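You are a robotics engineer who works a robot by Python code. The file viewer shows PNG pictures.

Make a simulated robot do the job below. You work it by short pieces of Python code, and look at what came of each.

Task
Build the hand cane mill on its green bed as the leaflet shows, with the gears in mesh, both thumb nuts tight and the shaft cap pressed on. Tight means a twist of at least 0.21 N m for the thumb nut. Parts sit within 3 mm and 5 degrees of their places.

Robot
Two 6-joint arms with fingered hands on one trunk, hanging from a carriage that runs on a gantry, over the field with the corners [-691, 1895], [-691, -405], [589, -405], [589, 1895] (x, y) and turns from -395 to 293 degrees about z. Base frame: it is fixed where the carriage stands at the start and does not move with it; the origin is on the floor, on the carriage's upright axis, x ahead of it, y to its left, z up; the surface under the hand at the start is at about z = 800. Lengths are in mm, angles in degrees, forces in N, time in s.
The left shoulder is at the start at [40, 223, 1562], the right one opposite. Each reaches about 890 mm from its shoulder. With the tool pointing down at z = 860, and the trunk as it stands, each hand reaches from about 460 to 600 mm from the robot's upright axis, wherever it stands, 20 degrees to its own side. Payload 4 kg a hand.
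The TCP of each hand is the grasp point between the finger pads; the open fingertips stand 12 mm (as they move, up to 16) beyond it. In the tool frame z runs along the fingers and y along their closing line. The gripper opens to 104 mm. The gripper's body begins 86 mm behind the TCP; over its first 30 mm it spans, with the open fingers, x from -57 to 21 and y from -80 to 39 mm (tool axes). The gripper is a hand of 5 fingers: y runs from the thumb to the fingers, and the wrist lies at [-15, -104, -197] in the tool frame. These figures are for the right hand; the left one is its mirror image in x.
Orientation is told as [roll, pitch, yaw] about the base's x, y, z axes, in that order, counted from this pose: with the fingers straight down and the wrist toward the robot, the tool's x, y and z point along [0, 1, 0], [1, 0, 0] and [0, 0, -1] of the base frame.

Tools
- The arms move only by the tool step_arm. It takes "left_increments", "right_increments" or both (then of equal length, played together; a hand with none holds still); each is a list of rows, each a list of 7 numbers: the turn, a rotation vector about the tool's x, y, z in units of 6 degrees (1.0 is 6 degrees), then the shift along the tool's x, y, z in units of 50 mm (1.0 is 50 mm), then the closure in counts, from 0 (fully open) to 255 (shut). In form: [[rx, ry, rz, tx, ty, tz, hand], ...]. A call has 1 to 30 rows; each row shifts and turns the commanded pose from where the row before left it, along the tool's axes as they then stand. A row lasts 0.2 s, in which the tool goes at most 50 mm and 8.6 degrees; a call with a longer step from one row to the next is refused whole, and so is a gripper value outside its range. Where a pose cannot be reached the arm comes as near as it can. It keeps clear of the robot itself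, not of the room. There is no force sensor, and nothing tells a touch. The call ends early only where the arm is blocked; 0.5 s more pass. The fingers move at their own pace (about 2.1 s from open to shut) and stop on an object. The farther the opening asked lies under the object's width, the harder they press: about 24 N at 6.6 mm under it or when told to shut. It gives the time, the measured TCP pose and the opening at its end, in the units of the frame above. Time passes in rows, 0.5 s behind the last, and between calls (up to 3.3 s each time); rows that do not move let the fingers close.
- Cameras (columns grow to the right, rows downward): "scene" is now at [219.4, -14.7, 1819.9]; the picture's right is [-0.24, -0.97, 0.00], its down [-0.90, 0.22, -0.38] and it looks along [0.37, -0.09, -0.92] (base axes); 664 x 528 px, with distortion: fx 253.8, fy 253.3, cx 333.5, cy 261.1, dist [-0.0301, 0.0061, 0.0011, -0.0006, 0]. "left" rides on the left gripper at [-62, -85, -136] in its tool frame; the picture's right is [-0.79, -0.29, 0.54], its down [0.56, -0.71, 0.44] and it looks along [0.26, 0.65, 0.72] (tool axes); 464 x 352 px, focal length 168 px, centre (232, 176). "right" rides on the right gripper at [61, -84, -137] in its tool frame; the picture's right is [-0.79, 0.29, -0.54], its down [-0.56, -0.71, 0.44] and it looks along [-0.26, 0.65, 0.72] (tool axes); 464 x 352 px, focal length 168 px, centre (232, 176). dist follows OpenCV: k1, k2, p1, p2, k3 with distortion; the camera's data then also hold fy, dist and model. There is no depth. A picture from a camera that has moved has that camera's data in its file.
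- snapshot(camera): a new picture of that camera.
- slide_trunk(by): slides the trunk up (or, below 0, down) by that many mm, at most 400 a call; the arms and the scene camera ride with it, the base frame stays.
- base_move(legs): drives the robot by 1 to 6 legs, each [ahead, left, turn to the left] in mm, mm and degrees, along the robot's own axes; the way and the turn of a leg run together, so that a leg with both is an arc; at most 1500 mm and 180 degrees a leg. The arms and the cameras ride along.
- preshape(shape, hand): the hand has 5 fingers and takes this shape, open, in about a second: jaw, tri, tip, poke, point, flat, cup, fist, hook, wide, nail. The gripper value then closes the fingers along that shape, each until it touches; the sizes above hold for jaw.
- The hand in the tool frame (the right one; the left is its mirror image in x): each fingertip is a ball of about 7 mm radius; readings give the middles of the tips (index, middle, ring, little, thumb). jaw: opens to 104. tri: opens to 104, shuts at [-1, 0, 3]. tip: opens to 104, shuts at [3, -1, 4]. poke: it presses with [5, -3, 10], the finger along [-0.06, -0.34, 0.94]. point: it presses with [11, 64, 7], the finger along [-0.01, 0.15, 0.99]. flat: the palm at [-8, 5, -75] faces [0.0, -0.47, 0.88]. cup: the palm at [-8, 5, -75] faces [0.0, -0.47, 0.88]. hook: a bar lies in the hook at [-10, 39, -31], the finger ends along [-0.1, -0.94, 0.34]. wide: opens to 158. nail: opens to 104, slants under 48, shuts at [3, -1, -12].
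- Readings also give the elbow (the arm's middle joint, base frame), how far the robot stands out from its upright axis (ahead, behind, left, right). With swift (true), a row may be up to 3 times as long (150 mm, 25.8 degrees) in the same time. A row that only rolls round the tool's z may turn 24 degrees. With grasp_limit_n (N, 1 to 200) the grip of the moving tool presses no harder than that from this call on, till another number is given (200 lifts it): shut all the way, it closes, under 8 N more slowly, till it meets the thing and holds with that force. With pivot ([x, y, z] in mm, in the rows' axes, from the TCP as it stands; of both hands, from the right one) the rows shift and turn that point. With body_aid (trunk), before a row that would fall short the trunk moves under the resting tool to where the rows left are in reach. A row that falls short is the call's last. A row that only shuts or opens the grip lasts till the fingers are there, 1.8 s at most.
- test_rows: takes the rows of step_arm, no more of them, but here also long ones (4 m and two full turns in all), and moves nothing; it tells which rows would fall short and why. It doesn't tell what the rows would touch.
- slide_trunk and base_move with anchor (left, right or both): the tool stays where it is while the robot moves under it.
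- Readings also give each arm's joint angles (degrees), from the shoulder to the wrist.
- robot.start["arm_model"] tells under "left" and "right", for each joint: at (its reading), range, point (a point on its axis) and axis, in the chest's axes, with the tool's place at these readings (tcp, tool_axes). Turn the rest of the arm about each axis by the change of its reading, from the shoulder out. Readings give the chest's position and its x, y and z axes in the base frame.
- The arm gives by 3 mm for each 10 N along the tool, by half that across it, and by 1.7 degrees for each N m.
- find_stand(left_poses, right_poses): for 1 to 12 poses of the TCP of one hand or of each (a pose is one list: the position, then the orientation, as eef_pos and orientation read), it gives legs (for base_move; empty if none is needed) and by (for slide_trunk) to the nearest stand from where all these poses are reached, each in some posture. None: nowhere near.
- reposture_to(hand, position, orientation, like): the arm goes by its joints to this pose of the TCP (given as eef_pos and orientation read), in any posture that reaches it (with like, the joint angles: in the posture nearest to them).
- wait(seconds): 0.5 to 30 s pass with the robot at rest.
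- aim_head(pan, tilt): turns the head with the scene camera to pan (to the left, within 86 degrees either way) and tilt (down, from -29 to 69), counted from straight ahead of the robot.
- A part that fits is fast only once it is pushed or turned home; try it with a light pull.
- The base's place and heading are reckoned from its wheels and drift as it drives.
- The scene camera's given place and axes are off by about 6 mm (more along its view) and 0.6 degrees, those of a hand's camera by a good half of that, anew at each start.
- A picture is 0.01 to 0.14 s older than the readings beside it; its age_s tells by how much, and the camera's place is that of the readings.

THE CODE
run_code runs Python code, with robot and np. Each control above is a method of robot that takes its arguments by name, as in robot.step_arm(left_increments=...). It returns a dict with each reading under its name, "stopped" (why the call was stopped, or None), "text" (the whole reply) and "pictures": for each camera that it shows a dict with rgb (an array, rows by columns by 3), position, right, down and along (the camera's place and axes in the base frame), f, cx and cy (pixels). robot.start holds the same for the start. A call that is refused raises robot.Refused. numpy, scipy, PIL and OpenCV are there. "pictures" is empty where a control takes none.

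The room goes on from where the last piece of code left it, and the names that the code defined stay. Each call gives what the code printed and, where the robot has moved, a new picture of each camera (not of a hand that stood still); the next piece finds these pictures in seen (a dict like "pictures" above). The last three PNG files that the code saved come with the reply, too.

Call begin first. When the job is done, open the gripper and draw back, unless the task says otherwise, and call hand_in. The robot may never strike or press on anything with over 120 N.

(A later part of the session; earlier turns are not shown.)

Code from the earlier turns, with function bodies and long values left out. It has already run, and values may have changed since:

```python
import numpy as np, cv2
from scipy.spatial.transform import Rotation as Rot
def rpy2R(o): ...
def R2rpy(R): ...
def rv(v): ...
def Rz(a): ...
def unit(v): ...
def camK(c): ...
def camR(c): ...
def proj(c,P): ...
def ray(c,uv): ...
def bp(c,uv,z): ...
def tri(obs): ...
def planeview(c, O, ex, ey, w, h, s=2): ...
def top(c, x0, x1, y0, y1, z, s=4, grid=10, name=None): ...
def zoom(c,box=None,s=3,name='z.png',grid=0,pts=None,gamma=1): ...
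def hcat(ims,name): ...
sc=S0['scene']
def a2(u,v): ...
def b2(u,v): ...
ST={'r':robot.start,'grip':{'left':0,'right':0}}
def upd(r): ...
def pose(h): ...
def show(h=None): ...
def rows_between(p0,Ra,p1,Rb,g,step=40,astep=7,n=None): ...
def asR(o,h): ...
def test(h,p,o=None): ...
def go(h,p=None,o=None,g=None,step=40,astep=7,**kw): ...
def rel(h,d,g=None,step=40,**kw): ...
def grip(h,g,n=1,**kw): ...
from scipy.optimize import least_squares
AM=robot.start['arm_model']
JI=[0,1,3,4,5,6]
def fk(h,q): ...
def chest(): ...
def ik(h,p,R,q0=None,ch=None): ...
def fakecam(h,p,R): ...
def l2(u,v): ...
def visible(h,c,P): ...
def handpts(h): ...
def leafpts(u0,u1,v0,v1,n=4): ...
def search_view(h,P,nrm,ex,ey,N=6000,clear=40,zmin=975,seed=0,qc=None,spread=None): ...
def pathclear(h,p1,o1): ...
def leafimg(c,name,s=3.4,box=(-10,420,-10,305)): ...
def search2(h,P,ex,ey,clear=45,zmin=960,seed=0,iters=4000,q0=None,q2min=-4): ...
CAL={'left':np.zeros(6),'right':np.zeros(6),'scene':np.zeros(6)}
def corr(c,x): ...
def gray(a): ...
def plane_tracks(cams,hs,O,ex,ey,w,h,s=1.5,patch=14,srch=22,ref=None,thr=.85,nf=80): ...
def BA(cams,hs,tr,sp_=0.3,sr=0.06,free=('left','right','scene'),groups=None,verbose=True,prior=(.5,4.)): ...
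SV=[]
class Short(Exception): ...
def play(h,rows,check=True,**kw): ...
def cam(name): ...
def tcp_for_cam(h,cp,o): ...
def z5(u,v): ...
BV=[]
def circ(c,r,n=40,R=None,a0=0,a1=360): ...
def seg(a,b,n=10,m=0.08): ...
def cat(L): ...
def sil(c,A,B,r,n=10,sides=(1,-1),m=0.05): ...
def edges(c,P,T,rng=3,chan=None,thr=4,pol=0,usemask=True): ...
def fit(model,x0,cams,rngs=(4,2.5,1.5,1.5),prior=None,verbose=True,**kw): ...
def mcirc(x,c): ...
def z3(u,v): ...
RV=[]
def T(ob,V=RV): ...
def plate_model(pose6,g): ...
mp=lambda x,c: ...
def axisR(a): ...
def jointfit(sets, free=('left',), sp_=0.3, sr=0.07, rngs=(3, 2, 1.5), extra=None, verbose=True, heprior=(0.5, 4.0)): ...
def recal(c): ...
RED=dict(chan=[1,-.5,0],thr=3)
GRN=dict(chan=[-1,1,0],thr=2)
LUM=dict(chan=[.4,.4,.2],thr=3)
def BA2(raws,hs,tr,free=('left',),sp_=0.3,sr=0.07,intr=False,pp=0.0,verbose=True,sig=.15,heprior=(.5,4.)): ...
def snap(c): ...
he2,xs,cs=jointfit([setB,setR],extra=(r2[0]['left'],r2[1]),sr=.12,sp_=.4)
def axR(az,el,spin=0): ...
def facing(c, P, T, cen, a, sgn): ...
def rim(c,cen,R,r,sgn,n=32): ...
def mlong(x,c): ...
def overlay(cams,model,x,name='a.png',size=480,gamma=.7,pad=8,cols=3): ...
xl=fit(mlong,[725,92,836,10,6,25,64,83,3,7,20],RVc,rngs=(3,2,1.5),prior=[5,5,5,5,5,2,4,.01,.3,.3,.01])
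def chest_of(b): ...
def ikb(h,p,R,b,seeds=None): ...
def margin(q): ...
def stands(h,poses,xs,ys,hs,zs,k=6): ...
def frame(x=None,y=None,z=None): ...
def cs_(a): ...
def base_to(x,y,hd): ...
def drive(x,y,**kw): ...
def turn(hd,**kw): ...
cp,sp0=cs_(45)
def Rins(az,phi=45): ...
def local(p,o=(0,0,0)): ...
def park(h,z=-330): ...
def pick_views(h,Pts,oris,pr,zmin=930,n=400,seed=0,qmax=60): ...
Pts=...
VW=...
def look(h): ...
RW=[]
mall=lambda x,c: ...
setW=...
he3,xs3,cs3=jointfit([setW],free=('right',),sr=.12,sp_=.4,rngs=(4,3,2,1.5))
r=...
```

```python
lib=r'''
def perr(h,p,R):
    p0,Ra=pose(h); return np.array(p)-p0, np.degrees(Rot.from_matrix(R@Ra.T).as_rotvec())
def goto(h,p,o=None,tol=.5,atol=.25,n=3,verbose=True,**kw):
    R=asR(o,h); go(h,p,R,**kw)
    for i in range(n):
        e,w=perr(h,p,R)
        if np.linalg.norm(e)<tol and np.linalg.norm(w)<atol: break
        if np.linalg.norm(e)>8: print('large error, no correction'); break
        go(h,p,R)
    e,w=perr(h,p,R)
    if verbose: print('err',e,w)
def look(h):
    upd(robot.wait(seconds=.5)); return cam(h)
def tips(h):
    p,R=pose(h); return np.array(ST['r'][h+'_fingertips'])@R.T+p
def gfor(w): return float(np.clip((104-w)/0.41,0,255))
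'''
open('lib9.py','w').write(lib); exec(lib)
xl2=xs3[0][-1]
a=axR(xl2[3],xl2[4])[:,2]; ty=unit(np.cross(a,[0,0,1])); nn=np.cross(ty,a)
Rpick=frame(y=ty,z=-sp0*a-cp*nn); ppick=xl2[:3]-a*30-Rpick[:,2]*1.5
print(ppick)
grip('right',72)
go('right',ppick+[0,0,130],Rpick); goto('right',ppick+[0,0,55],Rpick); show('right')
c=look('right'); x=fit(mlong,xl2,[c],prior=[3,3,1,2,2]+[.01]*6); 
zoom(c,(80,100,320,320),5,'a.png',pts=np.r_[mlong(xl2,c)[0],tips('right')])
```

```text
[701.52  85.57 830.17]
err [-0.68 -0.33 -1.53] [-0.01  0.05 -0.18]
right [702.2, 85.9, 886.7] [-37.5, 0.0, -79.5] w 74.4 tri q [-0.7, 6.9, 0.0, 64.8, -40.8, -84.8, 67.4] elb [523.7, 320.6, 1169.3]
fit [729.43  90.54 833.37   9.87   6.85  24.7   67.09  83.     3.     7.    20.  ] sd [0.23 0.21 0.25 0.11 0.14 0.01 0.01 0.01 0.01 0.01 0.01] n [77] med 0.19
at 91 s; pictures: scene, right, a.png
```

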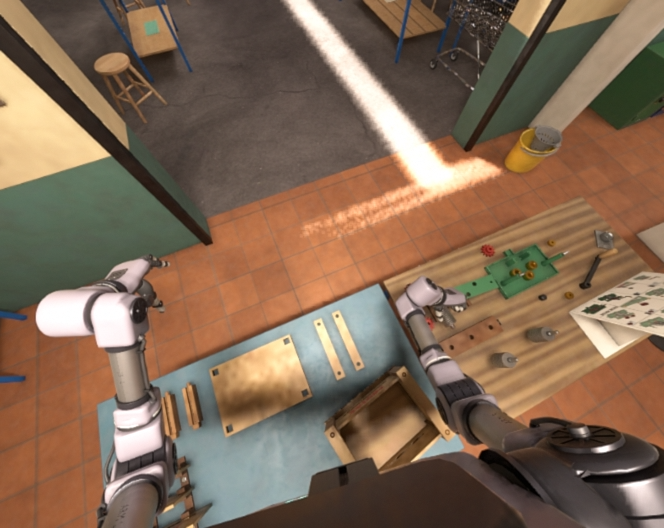

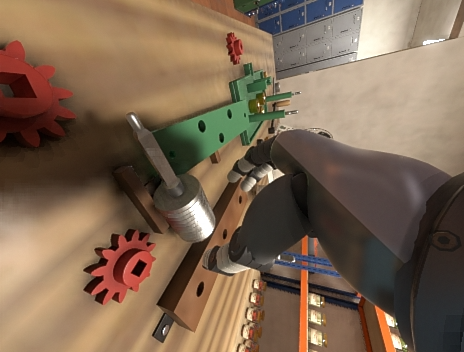

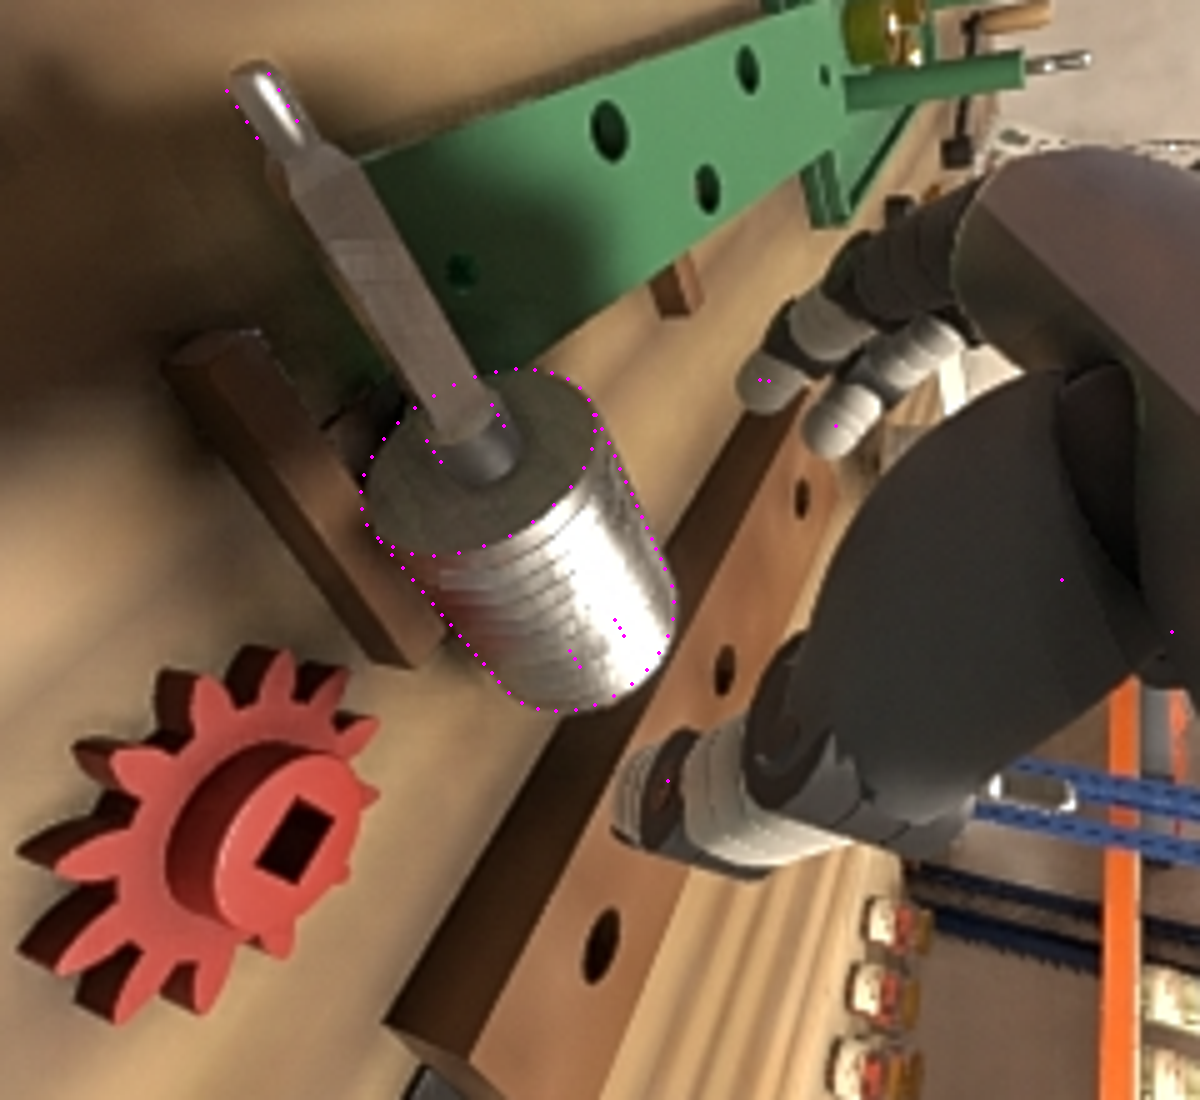

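```python
def stepw(h,d,w=(0,0,0),n=1,g=None,**kw):
    p0,Ra=pose(h); g=ST['grip'][h] if g is None else g
    return play(h,rows_between(p0,Ra,p0+np.array(d,float),rv(w)@Ra,g,n=n),check=False,**kw)
pp=pose('right')[0]
for d in [(0,0,0),(0,0,0),(0,0,.01),(0,0,.01),(0,0,1),(0,0,1),(0,0,-1),(0,0,-1),(0,0,-1),(1,0,0),(1,0,0),(-1,0,0),(-1,0,0),(0,1,0),(0,-1,0),(0,0,5),(0,0,-5)]:
    r=stepw('right',d); p=pose('right')[0]; print(d,p-pp,r['right_orientation'],r['chest position'],r['clock']); pp=p
```

```text
(0, 0, 0) [0. 0. 0.] [-37.5, 0.0, -79.5] [501.6, 590.4, 1511.6] 91.7
(0, 0, 0) [ 0.  -0.1  0. ] [-37.5, 0.0, -79.5] [501.6, 590.4, 1511.6] 92.0
(0, 0, 0.01) [0. 0. 0.] [-37.5, 0.0, -79.5] [501.6, 590.4, 1511.6] 92.3
(0, 0, 0.01) [0. 0. 0.] [-37.5, 0.0, -79.5] [501.6, 590.4, 1511.6] 92.6
(0, 0, 1) [ 0.3  1.2 -0.6] [-37.5, 0.0, -79.5] [501.6, 590.4, 1511.6] 93.1
(0, 0, 1) [-0.9 -0.4  1.3] [-37.5, 0.0, -79.5] [501.6, 590.3, 1511.6] 93.6
(0, 0, -1) [ 0.9 -0.1 -0.6] [-37.5, 0.0, -79.5] [501.6, 590.4, 1511.6] 94.3
(0, 0, -1) [ 0.4 -0.8 -1.5] [-37.5, 0.0, -79.5] [501.6, 590.4, 1511.6] 94.7
(0, 0, -1) [-0.1  1.5 -0.8] [-37.5, 0.0, -79.5] [501.6, 590.4, 1511.6] 95.2
(1, 0, 0) [ 0.2 -1.  -1. ] [-37.5, 0.0, -79.5] [501.7, 590.3, 1511.6] 95.8
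(1, 0, 0) [-0.2 -0.1  0. ] [-37.5, 0.0, -79.5] [501.6, 590.4, 1511.6] 96.0
(-1, 0, 0) [-0.1 -0.1  0. ] [-37.5, 0.0, -79.5] [501.6, 590.4, 1511.6] 96.3
(-1, 0, 0) [-2.   0.3  0.4] [-37.5, 0.0, -79.5] [501.6, 590.3, 1511.6] 96.9
(0, 1, 0) [1.3 1.  0.8] [-37.5, 0.0, -79.5] [501.6, 590.4, 1511.6] 97.5
(0, -1, 0) [-0.7 -1.1  0.2] [-37.5, 0.0, -79.5] [501.6, 590.3, 1511.6] 97.8
(0, 0, 5) [0.  0.5 5.1] [-37.4, 0.0, -79.4] [501.6, 590.3, 1511.6] 98.3
(0, 0, -5) [ 1.3  1.  -6.1] [-37.5, 0.0, -79.5] [501.6, 590.4, 1511.6] 98.9
at 99 s; pictures: scene
```

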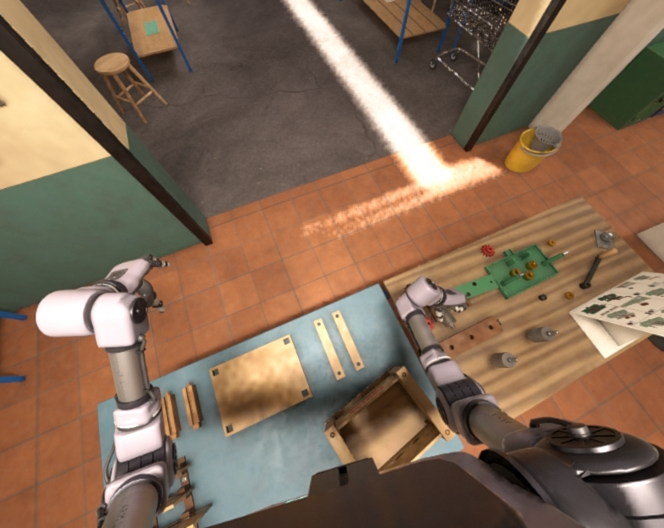

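```python
for c in RW: 
    p,R=c['tcp']; print(R.T@(c['raw']['position']-p),end=' ')
print()
c0=look('right'); g0=cv2.cvtColor(c0['rgb'],cv2.COLOR_RGB2GRAY)
mk=np.zeros_like(g0); mk[30:335,5:215]=1
f0=cv2.goodFeaturesToTrack(g0,150,.02,5,mask=mk)
P0=np.array([bp(c0,u,818) for u in f0.reshape(-1,2)])
cum=np.zeros(3); p_ref=pose('right')[0]; qf=lambda: chest()[1]@fk('right',ST['r']['right_joint angles'])[0]+chest()[0]
q_ref=qf()
for d in [(0,0,.5),(0,0,.5),(0,0,-.5),(0,0,-.5),(.5,0,0),(.5,0,0),(-.5,0,0),(-.5,0,0),(0,.5,0),(0,.5,0),(0,-.5,0),(0,-.5,0),(0,0,20),(0,0,-20),(20,0,0),(-20,0,0),(0,20,0),(0,-20,0)]:
    stepw('right',d); cum+=d
    if np.linalg.norm(cum)>5: continue
    c=look('right'); g1=cv2.cvtColor(c['rgb'],cv2.COLOR_RGB2GRAY)
    f1,st,_=cv2.calcOpticalFlowPyrLK(g0,g1,f0,None,winSize=(11,11))
    def res(t):
        cc=dict(c0); cc['position']=c0['position']+t; return (proj(cc,P0)-f1.reshape(-1,2)).ravel()
    t=least_squares(res,np.zeros(3),loss='cauchy',f_scale=.1).x
    print('cmd',cum,'vision',t,'reading',pose('right')[0]-p_ref,'cam',c['position']-c0['position'],'fk',qf()-q_ref)
```

```text
[  61.93  -85.6  -136.22] [  62.38  -83.17 -135.65] [  61.94  -84.99 -136.79] [  61.21  -85.22 -137.08] [  61.63  -84.86 -135.45] 
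cmd [0.  0.  0.5] vision [ 0.02 -0.12  0.03] reading [0. 0. 0.] cam [-0.  -0.1  0. ] fk [0. 0. 0.]
cmd [0. 0. 1.] vision [-0.06 -0.18 -0.11] reading [0. 0. 0.] cam [-0.  -0.1  0. ] fk [0. 0. 0.]
cmd [0.  0.  0.5] vision [-0.05 -0.14 -0.09] reading [0. 0. 0.] cam [-0.  -0.1  0. ] fk [0. 0. 0.]
cmd [0. 0. 0.] vision [ 0.02 -0.06  0.02] reading [0. 0. 0.] cam [-0.  -0.1  0. ] fk [0. 0. 0.]
cmd [0.5 0.  0. ] vision [ 0.95 -0.5  -0.01] reading [-0.7 -0.8  1.3] cam [ 0.6 -0.7 -1. ] fk [ 0.9  -1.36  0.51]
cmd [1. 0. 0.] vision [ 0.92 -0.47 -0.03] reading [-0.7 -0.8  1.3] cam [ 0.6 -0.7 -1. ] fk [ 0.9  -1.36  0.51]
cmd [0.5 0.  0. ] vision [ 0.92 -0.42  0.02] reading [-0.7 -0.8  1.3] cam [ 0.6 -0.7 -1. ] fk [ 0.9  -1.36  0.51]
cmd [0. 0. 0.] vision [ 0.91 -0.47 -0.07] reading [-0.7 -0.8  1.3] cam [ 0.6 -0.7 -1. ] fk [ 0.9  -1.36  0.51]
cmd [0.  0.5 0. ] vision [ 0.85 -0.51 -0.09] reading [-0.7 -0.8  1.3] cam [ 0.6 -0.7 -1. ] fk [ 0.9  -1.36  0.51]
cmd [0. 1. 0.] vision [ 0.1   0.72 -1.31] reading [-0.3  0.  -0.6] cam [-0.2  1.  -2.6] fk [ 0.21  0.61 -1.03]
cmd [0.  0.5 0. ] vision [ 0.32  0.77 -1.1 ] reading [-0.2 -0.1 -0.5] cam [-0.2  0.9 -2.5] fk [ 0.21  0.71 -1.03]
cmd [0. 0. 0.] vision [ 0.35  0.78 -1.13] reading [-0.2 -0.1 -0.5] cam [-0.2  0.9 -2.5] fk [ 0.21  0.71 -1.03]
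cmd [0. 0. 0.] vision [ 0.23 -0.63 -0.38] reading [-1.2 -1.2  0.6] cam [ 0.4 -0.3 -1.9] fk [ 0.09 -0.98 -0.34]
cmd [0. 0. 0.] vision [ 0.15 -0.43 -0.29] reading [-1.3 -2.1  0.5] cam [ 0.2  0.  -1.9] fk [ 0.24 -1.23 -0.08]
cmd [0. 0. 0.] vision [0.16 0.3  0.08] reading [-0.8  0.1  2.1] cam [ 0.7 -0.5 -1.6] fk [0. 0. 0.]
at 114 s; pictures: scene
```

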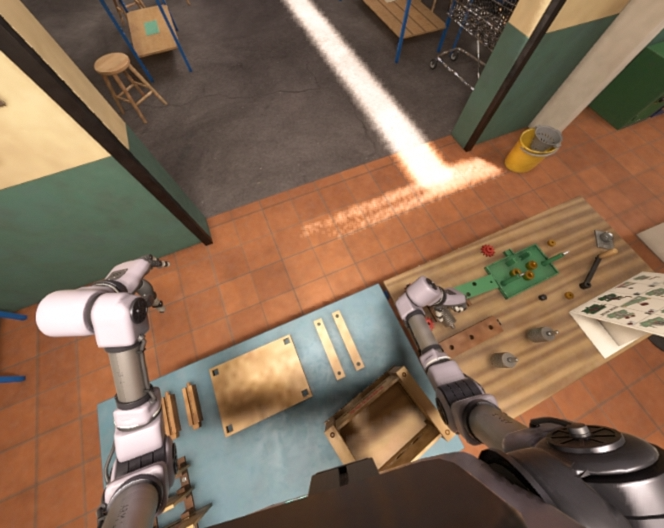

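```python
lib=r'''
CMD={}
def fkw(h):
    c,C=chest(); p,R,_=fk(h,ST['r'][h+'_joint angles']); return C@p+c,C@R
def sync(h,p=None):
    c,C=chest(); p0,R=pose(h)
    if p is not None: p0=np.array(p,float)
    CMD[h]=(C.T@(p0-c),C.T@R)
def cmd(h):
    c,C=chest(); p,R=CMD[h]; return C@p+c,C@R
def apply_rows(h,rows):
    p,R=CMD[h]
    for x in rows:
        p=p+R@np.array(x[3:6])*50; R=R@rv(np.array(x[:3])*6)
    CMD[h]=(p,R)
def play(h,rows,check=True,**kw):
    r=None
    for i in range(0,len(rows),30):
        ch=rows[i:i+30]
        if check and any(any(abs(v)>1e-9 for v in x[:6]) for x in ch):
            t=robot.test_rows(**{h+'_increments':ch})['text']
            if not t.startswith('every'): raise Short(t[:400])
        r=upd(robot.step_arm(**{h+'_increments':ch},**kw))
        ST['grip'][h]=ch[-1][6]; apply_rows(h,ch); bad=bool(r['stopped'])
        for l in r['text'].split('\n'):
            if 'out of reach' in l or 'block' in l or 'short' in l: print('!!',l); bad=True
        if bad: sync(h); raise Short('stopped/short; resynced')
    return r
def asR(o,h):
    if o is None: return cmd(h)[1]
    o=np.array(o,float); return o if o.shape==(3,3) else rpy2R(o)
def go(h,p=None,o=None,g=None,step=40,astep=7,n=None,**kw):
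    p0,Ra=cmd(h)
    if p is None: p=p0
    if g is None: g=ST['grip'][h]
    return play(h,rows_between(p0,Ra,p,asR(o,h),g,step,astep,n),**kw)
def rel(h,d,w=(0,0,0),g=None,step=40,about=None,**kw):
    p0,Ra=cmd(h); Rw=rv(w)
    if about is not None: p0=np.array(about)+Rw@(p0-about)
    return go(h,p0+np.array(d,float),Rw@Ra,g,step,**kw)
def dev(h,pr=True):
    p,R=cmd(h); pm,Rm=pose(h); pf,Rf=fkw(h); w=np.degrees(Rot.from_matrix(Rm@R.T).as_rotvec())
    if pr: print('cmd',p,'meas-cmd',pm-p,'fk-cmd',pf-p,'rot',w,'w',ST['r'][h+'_width'])
    return pm-p,pf-p,w
TN={'right':np.array([61.5,-84.5,-136.5]),'left':np.array([-61.7,-84.7,-136.3])}
CLOG={'left':[],'right':[]}
def cam(name):
    c=snap(name)
    if name!='scene':
        p,R=pose(name); CLOG[name].append(R.T@(c['position']-p))
        t=np.mean(CLOG[name],0) if len(CLOG[name])>8 else TN[name]
        c['position']=(c['position']+p+R@t)/2; p=c['position']-R@t
    d=corr(c,CAL[name]); d['raw']=c; d['h']=name
    if name!='scene': d['tcp']=(p,R); d['cmd']=cmd(name); d['fk']=fkw(name)
    return d
'''
open('lib10.py','w').write(lib); exec(lib)
for c in BV+RV+SV: CLOG['left'].append(c['tcp'][1].T@(c['raw']['position']-c['tcp'][0]))
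for c in RW: CLOG['right'].append(c['tcp'][1].T@(c['raw']['position']-c['tcp'][0]))
print(np.mean(CLOG['left'],0))
sync('left'); sync('right',p_ref+np.array([-.6,-.7,.6]))
go('right',ppick+[0,0,25],Rpick,step=15); dev('right')
go('right',ppick,Rpick,step=8); dev('right')
c=look('right'); x=fit(mlong,xl2,[c],prior=[3,3,1,2,2]+[.01]*6)
zoom(c,(80,60,320,320),5,'a.png',pts=np.r_[mlong(xl2,c)[0],tips('right')])
```

```text
[ -62.78  -85.14 -136.81]
cmd [701.52  85.4  855.21] meas-cmd [ 0.48 -0.9   0.79] fk-cmd [-0.7   0.36 -0.19] rot [-0.08 -0.07 -0.02] w 74.4
cmd [701.69  85.64 830.15] meas-cmd [-1.19  0.56 -0.55] fk-cmd [ 0.7   1.23 -0.85] rot [-0.09 -0.06  0.08] w 74.4
fit [728.71  89.96 832.7    8.38   5.58  24.7   67.09  83.     3.     7.    20.  ] sd [0.87 0.81 0.77 0.47 0.44 0.01 0.01 0.01 0.01 0.01 0.01] n [28] med 0.34
at 117 s; pictures: scene, right, a.png
```

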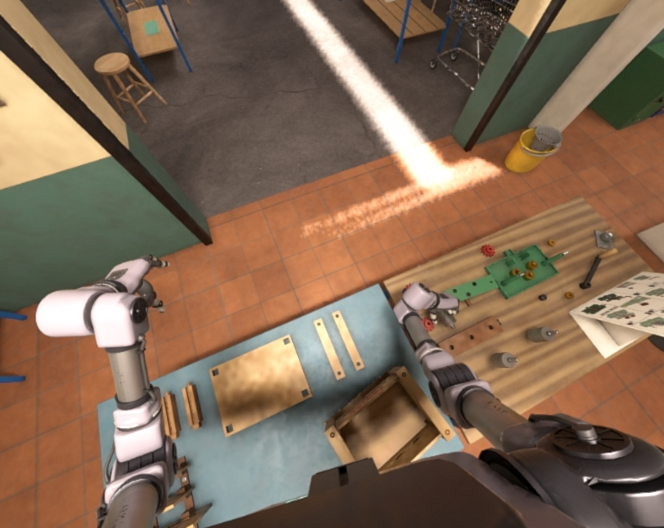

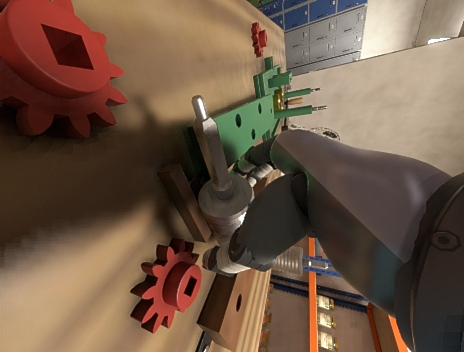

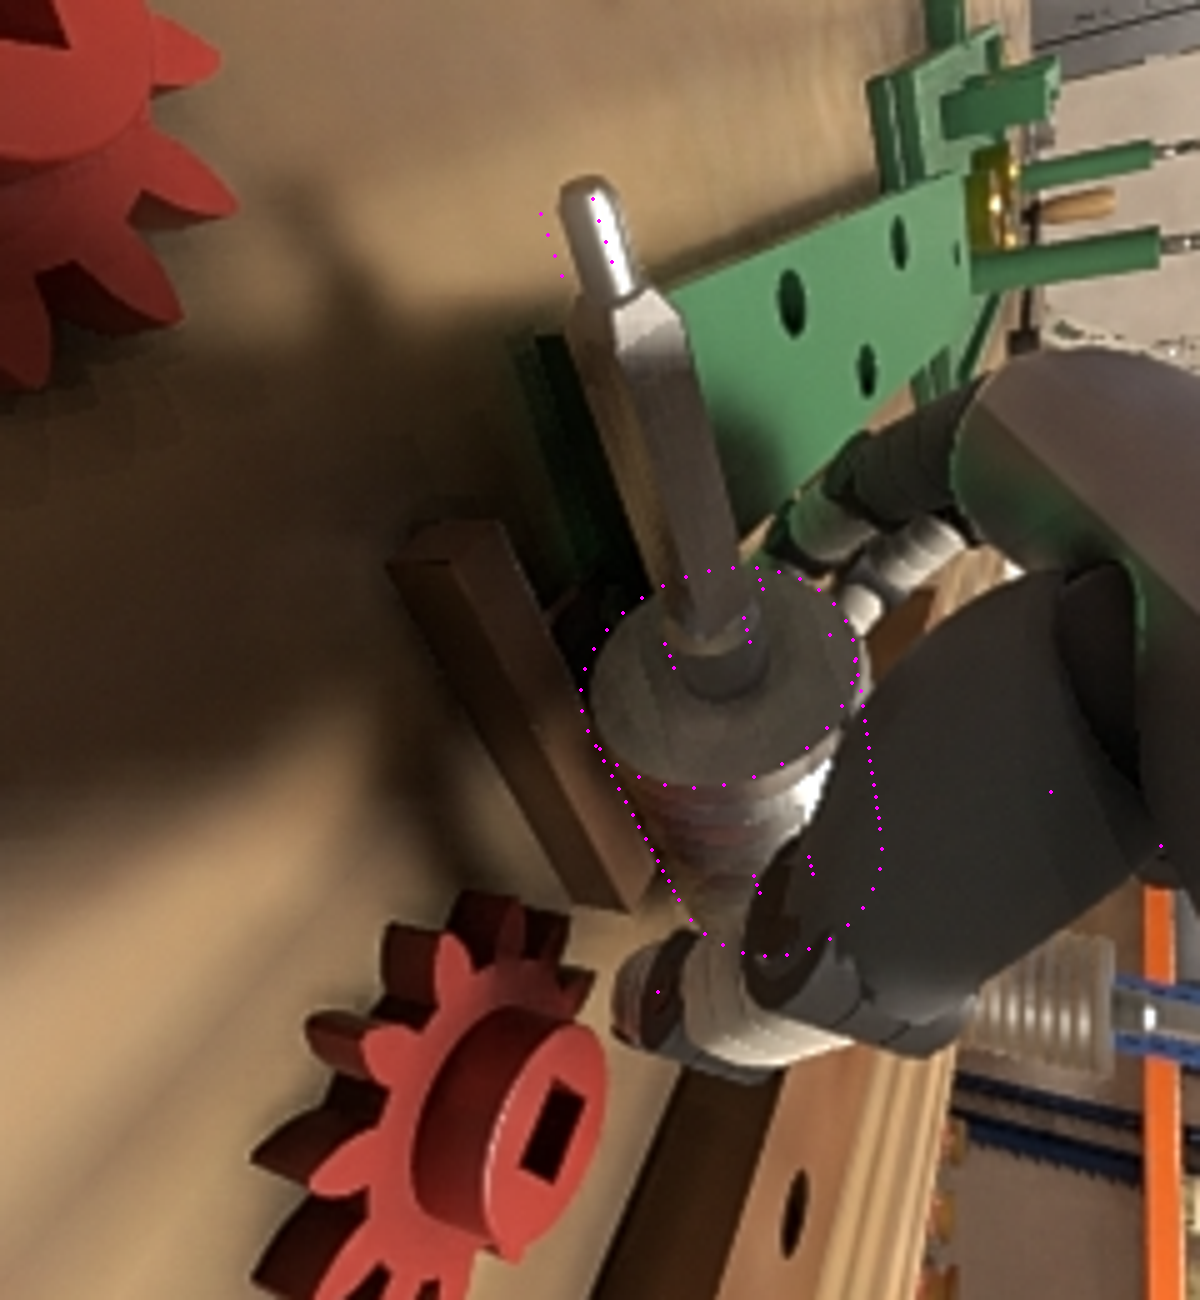

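```python
r=grip('right',112); print(r['right_width'],r['right_fingertips'])
r=grip('right',255,2); print(r['right_width'],r['right_fingertips']); dev('right')
c1=look('right')
rel('right',[0,0,30],step=2); dev('right')
rel('right',[0,0,60],step=15); dev('right'); print(ST['r']['right_fingertips'])
c2=look('right')
hcat([zoom(c,(120,70,300,300),4,None,gamma=.7) for c in(c1,c2)],'a.png')
```

```text
58.5 [[9.2, 36.9, 4.2], [-10.3, 36.2, 4.1], [-26.4, -7.0, -54.2], [-42.0, -9.7, -62.0], [-0.5, -35.9, 3.5]]
40.9 [[7.8, 28.2, 4.6], [-9.7, 29.1, 3.9], [-26.2, -7.1, -59.4], [-41.8, -9.6, -64.3], [-0.2, -28.6, 2.8]]
cmd [701.69  85.74 830.15] meas-cmd [ 0.01 -0.54 -0.25] fk-cmd [-1.18  0.39 -0.75] rot [-0.09 -0.06  0.08] w 40.9
cmd [701.36  86.36 859.83] meas-cmd [ 0.64 -1.46  0.57] fk-cmd [ 1.56 -0.86  0.26] rot [ 0.27 -0.   -0.22] w 37.1
cmd [701.2   86.52 919.8 ] meas-cmd [-0.3  -1.12  1.  ] fk-cmd [-0.39 -0.32 -0.1 ] rot [ 0.27 -0.01 -0.22] w 36.5
[[8.0, 27.9, 4.2], [-10.5, 28.5, 4.0], [-26.4, -4.2, -66.1], [-43.1, -6.8, -69.5], [0.1, -28.3, 3.1]]
at 125 s; pictures: scene, right, a.png
```

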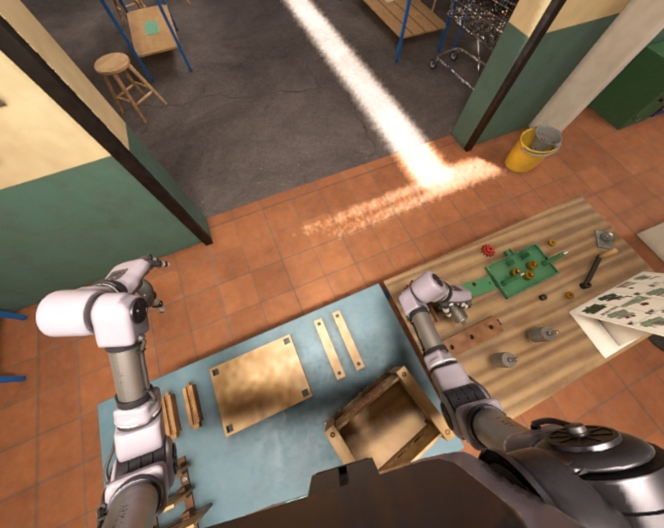

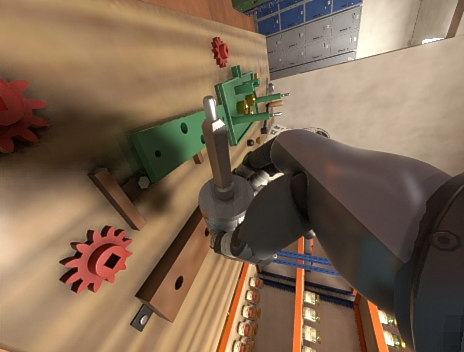

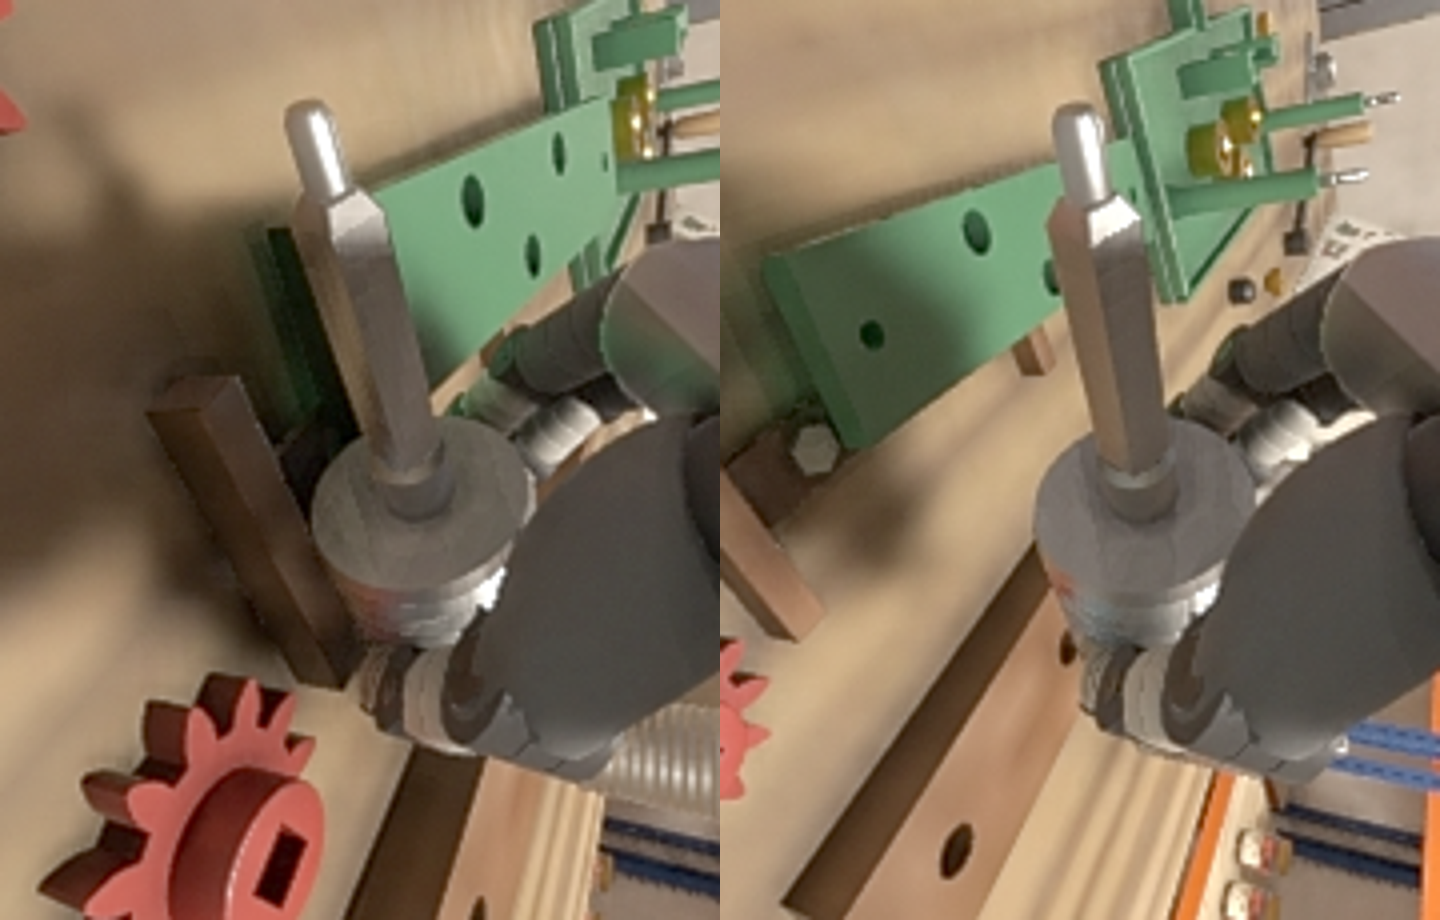

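```python
lib=r'''
CH=[]
def upd(r):
    ST['r']=r
    if r.get('stopped'): print('STOPPED:',r['stopped'])
    c=np.array(r['chest position']); C=np.array(r['chest axes']).T; v=np.r_[c,np.degrees(Rot.from_matrix(C).as_rotvec())]
    if CH:
        m=np.mean(CH,0)
        if np.linalg.norm(m[:3]-v[:3])>2.0 or np.linalg.norm(m[3:]-v[3:])>.25: CH.clear()
    if not CH or np.abs(CH[-1]-v).max()>1e-6: CH.append(v)
    return r
def chest():
    m=np.mean(CH,0); return m[:3],rv(m[3:])
def pathq(h,wps,n=6):
    p0,Ra=cmd(h); q=np.array(ST['r'][h+'_joint angles'])
    for p1,Rb in wps:
        Rb=asR(Rb,h); w=Rot.from_matrix(Ra.T@Rb).as_rotvec()
        for t in np.linspace(0,1,n+1)[1:]:
            q,e=ik(h,p0+(np.array(p1)-p0)*t,Ra@Rot.from_rotvec(w*t).as_matrix(),q); print(np.round(q[JI]).astype(int),round(e,1),end=' | ')
        print(); p0,Ra=np.array(p1,float),Rb
'''
open('lib11.py','w').write(lib); exec(lib); upd(ST['r'])
pathq('right',[([760,100,1020],Rpick),([980,130,1060],Rins(0))])
```

```text
[ -2   8  76 -40 -93  61] 0.0 | [ -1   7  79 -40 -95  59] 0.0 | [  0   7  81 -41 -97  57] 0.0 | [   1    7   82  -42 -100   55] 0.0 | [   3    6   84  -42 -102   53] 0.0 | [   4    6   85  -43 -104   50] 0.0 | 
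[   4    6   91  -38 -100   58] 0.0 | [  4   6  95 -34 -94  66] 0.0 | [  3   6  98 -31 -86  75] 0.0 | [  1   5  98 -30 -76  85] 0.0 | [  1   5  96 -31 -64  96] 0.0 | [  1   4  91 -37 -50 111] 0.0 |
at 125 s; pictures: none, as the robot has not moved
```

```python
go('right',[760,100,1020],Rpick,step=20)
go('right',[980,130,1070],Rins(0),step=20,astep=4); dev('right'); show('right'); print(ST['r']['right_fingertips'])
c3=look('right')
hcat([zoom(c,(150,70,300,300),4,None,gamma=.7) for c in(c2,c3)],'a.png')
```

```text
cmd [ 979.92  129.96 1069.97] meas-cmd [ 1.68 -1.56 -0.27] fk-cmd [ 1.7  -0.93 -0.44] rot [0.3 0.2 0. ] w 36.3
right [981.6, 128.4, 1069.7] [44.8, 0.3, -90.0] w 36.3 tri q [1.5, 4.0, 0.0, 92.5, -34.9, -52.1, 108.8] elb [540.1, 333.5, 1170.6]
[[8.1, 27.6, 3.6], [-10.5, 28.5, 4.0], [-26.4, -4.2, -66.1], [-43.1, -6.8, -69.5], [-0.9, -28.1, 2.2]]
at 132 s; pictures: scene, right, a.png
```

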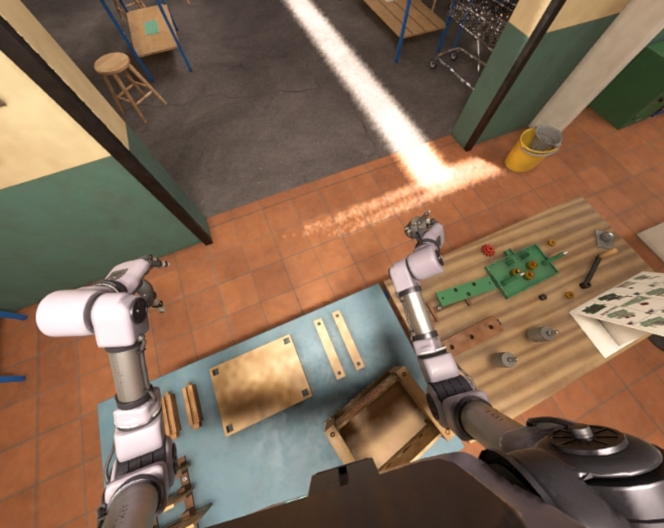

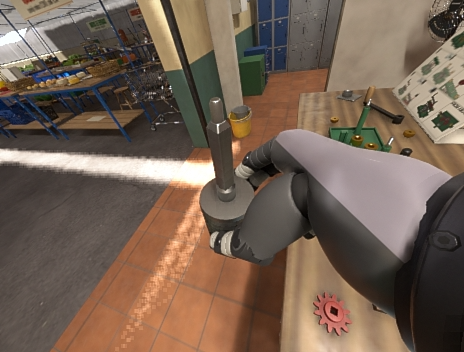

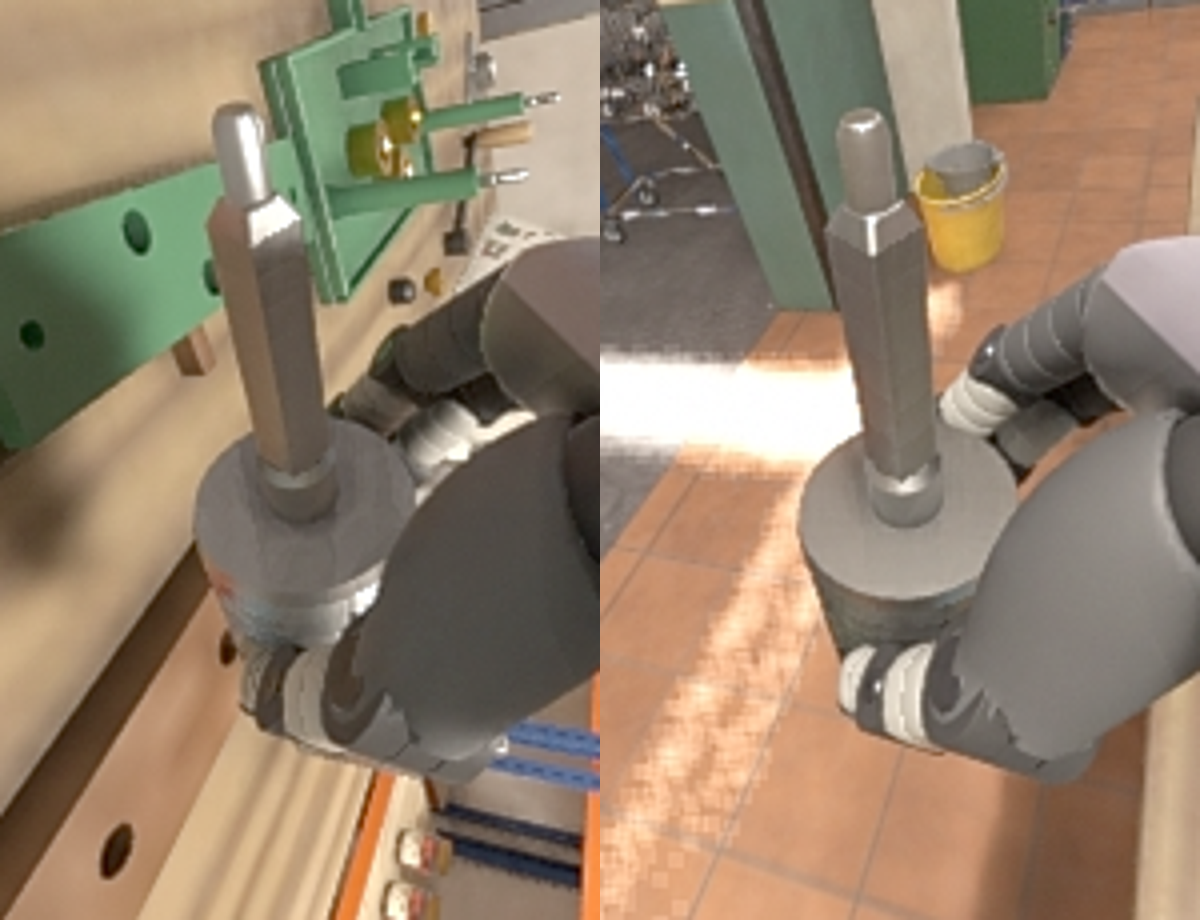

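```python
for z in (1380,1420,1460):
    print(z,[np.round(ikb('right',np.array([693,-323,zz]),Rins(10),(180,-20,0,z),[ST['r']['right_joint angles']])[0]) for zz in(872,930,1050)])
go('right',[950,130,1110],Rins(0),step=20)
drive(250,300); turn(0); drive(180,-20); show(); dev('right')
```

```text
1380 [array([ -5.,  -6.,   0.,  86., -54., -42., 122.]), array([ -5.,  -8.,   0.,  97., -47., -50., 109.]), array([  1., -12.,   0., 116., -41., -67.,  89.])]
1420 [array([ -4.,  -4.,   0.,  76., -61., -37., 133.]), array([ -5.,  -6.,   0.,  89., -51., -44., 118.]), array([ -2., -11.,   0., 110., -42., -61.,  95.])]
1460 [array([ -2.,  -2.,   0.,  65., -70., -33., 146.]), array([ -5.,  -5.,   0.,  80., -57., -39., 128.]), array([ -4.,  -9.,   0., 104., -44., -55., 102.])]
left [671.6, 339.6, 1179.8] [-0.1, 0.0, -0.1] w 103.8 jaw q [8.7, 25.2, 0.0, 120.8, 22.1, -90.0, 12.6] elb [295.2, 348.9, 1209.0]
right [702.2, -398.4, 1110.5] [44.7, 0.4, -80.2] w 36.3 tri q [-2.5, 5.7, 0.0, 104.8, -30.5, -59.4, 103.9] elb [233.8, -279.5, 1167.4]
base [178.7, -21.8, -0.2] chest [178.5, -19.2, 1512.7] t 139.3
cmd [ 699.21 -396.71 1111.11] meas-cmd [ 2.99 -1.69 -0.61] fk-cmd [ 1.43 -1.44  0.06] rot [ 0.35  0.36 -0.02] w 36.3
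at 139 s; pictures: scene, right, left
```

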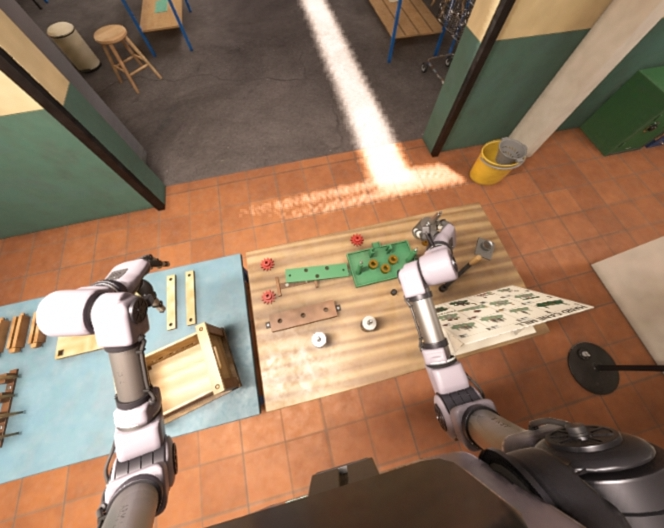

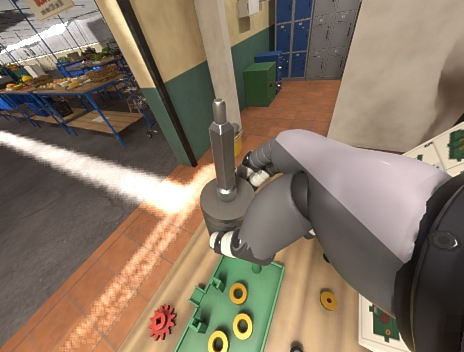

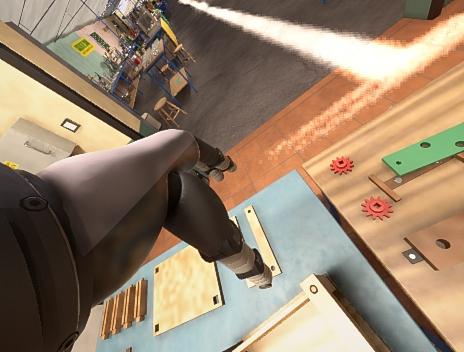

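```python
lib=r'''
def armpts(h,q):
    c0,C0=chest(); p,R,pts=fk(h,q); p=C0@p+c0; R=C0@R; pts=pts@C0.T+c0
    fa=pts[3]+np.linspace(0,1,6)[:,None]*(pts[5]-pts[3])
    return p,R,handpts(h)@R.T+p,np.r_[fa,pts[6:7]]
OBST=[]  # boxes (lo,hi)
def boxdist(P,lo,hi):
    d=np.maximum(np.maximum(np.array(lo)-P,P-np.array(hi)),0); return np.linalg.norm(d,axis=-1)
def leafdist(P):
    s=np.clip((P-[512,0,805])@unit([-152,0,262]),0,303); Q=np.array([512,0,805.])+s[:,None]*unit([-152,0,262]); Q[:,1]=np.clip(P[:,1],-810,-383)
    return np.linalg.norm(P-Q,axis=1)
def viewer(h,P,zmin=960,keep=None,kd=90,iters=1500,q2min=-7,seeds=3,want=None,ww=0.5,edge=15,q0=None,obst=None):
    rg=np.array(AM[h]['range']); P=np.array(P,float); q0=np.array(ST['r'][h+'_joint angles'] if q0 is None else q0,float); obst=OBST if obst is None else obst
    def score(q):
        if np.any(q[JI]<rg[JI,0]+6) or np.any(q[JI]>rg[JI,1]-6) or q[1]<q2min or q[3]<18 or q[5]>-15 or q[0]<-35: return -1e3
        p,R,H,A=armpts(h,q)
        pen=max(0,zmin-H[:,2].min())+max(0,zmin+55-A[:,2].min())+max(0,40-leafdist(H).min())+max(0,95-leafdist(A).min())
        for lo,hi in obst: pen+=max(0,35-boxdist(H,lo,hi).min())+max(0,90-boxdist(A,lo,hi).min())
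        if keep is not None:
            pen+=max(0,kd-np.linalg.norm(H[:,None]-keep[None],axis=2).min())+max(0,kd+50-np.linalg.norm(A[:,None]-keep[None],axis=2).min())
        c=fakecam(h,p,R); ok,uv=visible(h,c,P); ok&=(uv[:,0]>edge)&(uv[:,0]<464-edge)&(uv[:,1]>edge)&(uv[:,1]<352-edge)
        d=P-c['position']; r=np.linalg.norm(d,axis=1); ca=(d@c['along'])/r
        if not ok.all():
            tg=np.array([330 if h=='left' else 134,150]); dirn=unit(camR(c)@np.r_[(tg-[232,176])/168,1])
            return -3*(1-ok.mean())-pen*.03-2*(1-unit(d.mean(0))@dirn)-.5
        s=(168/r/np.sqrt(ca)).mean()-pen*.03-2e-4*np.abs(q-q0).sum()
        if want is not None: s-=ww*np.arccos(np.clip(unit(d.mean(0))@unit(want),-1,1))
        return s
    out=[]
    for sd in range(seeds):
        rng=np.random.default_rng(sd); q=q0.copy(); s=score(q)
        for k in range(iters):
            q2=q+rng.normal(size=7)*rng.choice([.7,2,5,12,25])*np.array([1,1,0,1,1,1,1]); s2=score(q2)
            if s2>s-0.03*(1-k/iters)*rng.exponential(): q,s=q2,s2
        p,R,H,A=armpts(h,q); out.append((s,q,p,R))
    out.sort(key=lambda a:-a[0])
    for s,q,p,R in out: print(round(s,2),np.round(q[JI]),p,R2rpy(R),'cam',fakecam(h,p,R)['position'])
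    return out
def jgo(h,q1,n=None):
    # follow a joint-space line by rows
    q0=np.array(ST['r'][h+'_joint angles']); n=n or max(2,int(np.abs(q1-q0).max()/10)+1); p0,Ra=cmd(h); rows=[]
    for t in np.linspace(0,1,n+1)[1:]:
        p,R,_,_=armpts(h,q0+(q1-q0)*t); rows+=rows_between(p0,Ra,p,R,ST['grip'][h],42,7.5); p0,Ra=p,R
    return play(h,rows)
def jclear(h,q1,keep=None):
    q0=np.array(ST['r'][h+'_joint angles']); out=[]
    for t in np.linspace(0,1,15):
        p,R,H,A=armpts(h,q0+(q1-q0)*t)
        out.append([H[:,2].min(),A[:,2].min(),leafdist(H).min(),leafdist(A).min(),np.linalg.norm(np.r_[H,A][:,None]-keep[None],axis=2).min() if keep is not None else 999]+[min(boxdist(H,lo,hi).min(),boxdist(A,lo,hi).min()-55) for lo,hi in OBST])
    print('min hand z, arm z, leaf(hand,arm), other, boxes',np.min(out,0)); return np.min(out,0)
def keepof(h,poses):
    K=[]
    for p,R in poses:
        q,e=ik(h,p,R); _,_,H,A=armpts(h,q); K+= [H,A]
    return np.concatenate(K)
'''
open('lib12.py','w').write(lib); exec(lib)
drive(180,20); upd(robot.slide_trunk(by=-70)); show()
SCa=cam('scene')
print('crate',tri([(sc,(213,277)),(SCa,(0,0))])[0] if False else [bp(SCa,u,950) for u in[(212,326),(238,388)]])
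OBST=[([330,225,800],[680,600,1000])]
K=keepof('right',[(np.array([693,-323,z]),Rins(10)) for z in(872,1000)])
Pv=np.array([[693,-323,830],[693,-323,1030],[722,-280,836],[722,-366,836],[660,-323,900]])
vw=viewer('left',Pv,zmin=945,keep=K,want=[0,-1,-.15])
```

```text
left [672.4, 379.1, 1111.7] [-0.1, 0.0, -0.1] w 103.8 jaw q [8.4, 25.2, 0.0, 120.6, 22.1, -89.5, 12.5] elb [296.8, 389.1, 1143.1]
right [702.1, -358.4, 1041.3] [44.8, 0.4, -80.2] w 36.3 tri q [-2.7, 5.7, 0.0, 104.4, -30.8, -58.9, 104.3] elb [231.8, -236.3, 1103.8]
base [179.4, 20.9, -0.1] chest [181.1, 20.7, 1445.8] t 141.9
crate [array([589.5 , 324.71, 950.  ]), array([407.32, 267.73, 950.  ])]
0.18 [   1.   -7.  103.   78. -104.  118.] [ 558.11   -8.78 1090.05] [ 151.1    57.71 -124.01] cam [ 644.48  139.7  1082.28]
0.17 [ 14.  -5.  92.  41. -66.  -8.] [ 741.08   90.32 1006.23] [-38.94 -10.78 -14.08] cam [ 642.9   153.36 1132.52]
0.1 [ 15.   3.  85. 120. -67.   3.] [ 691.17   53.01 1210.88] [-115.4   -14.21  -13.64] cam [ 646.89  217.54 1187.77]
at 142 s; pictures: scene, right, left
```

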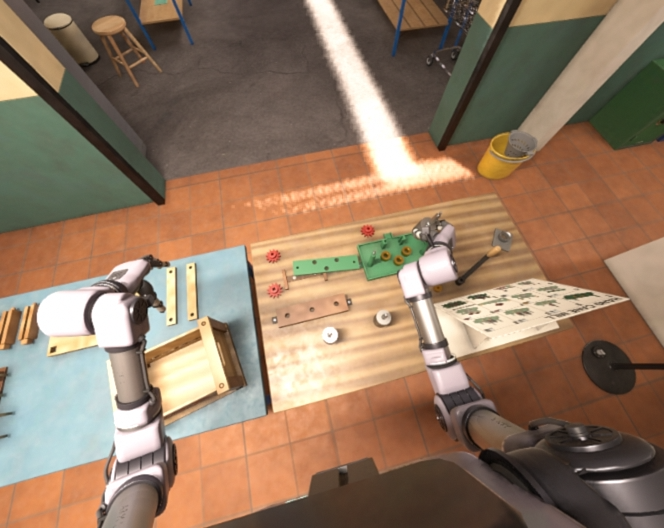

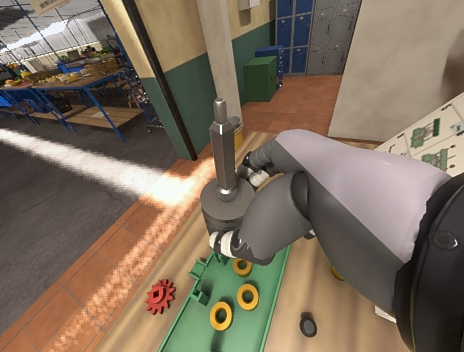

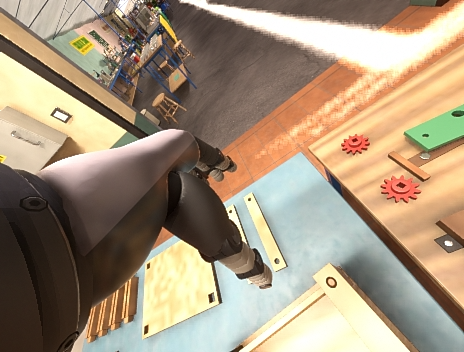

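```python
print(jclear('left',vw[1][1],K))
jgo('left',vw[1][1]); dev('left')
cR=look('right'); cL=cam('left')
def bushes(x,c,which=(0,1,2)):
    R=Rz(x[3]); B=[np.array([29.75,-42.5,0]),np.zeros(3),np.array([29.75,42.5,0])]
    return cat([circ(x[:3]+R@B[i],18.15,32) for i in which])
xb=fit(bushes,[693,-323,836.7,0],[cR],rngs=(8,5,3,2,1.5),prior=[20,20,20,3],**RED)
hcat([zoom(cR,(150,80,320,352),3,None,pts=bushes(xb,cR)[0]),zoom(cL,(250,60,464,300),4,None,pts=bushes(xb,cL)[0])],'a.png')
```

```text
min hand z, arm z, leaf(hand,arm), other, boxes [ 947.44 1100.79  520.39  598.22  316.13    0.  ]
[ 947.44 1100.79  520.39  598.22  316.13    0.  ]
cmd [ 741.01   90.36 1006.2 ] meas-cmd [ 1.09  1.04 -5.  ] fk-cmd [-0.43  0.63 -4.66] rot [ 0.39 -0.23 -0.14] w 103.8
fit [ 691.3  -323.57  836.14    0.16] sd [0.19 0.1  0.76 0.17] n [67] med 0.06
at 145 s; pictures: scene, left, a.png
```

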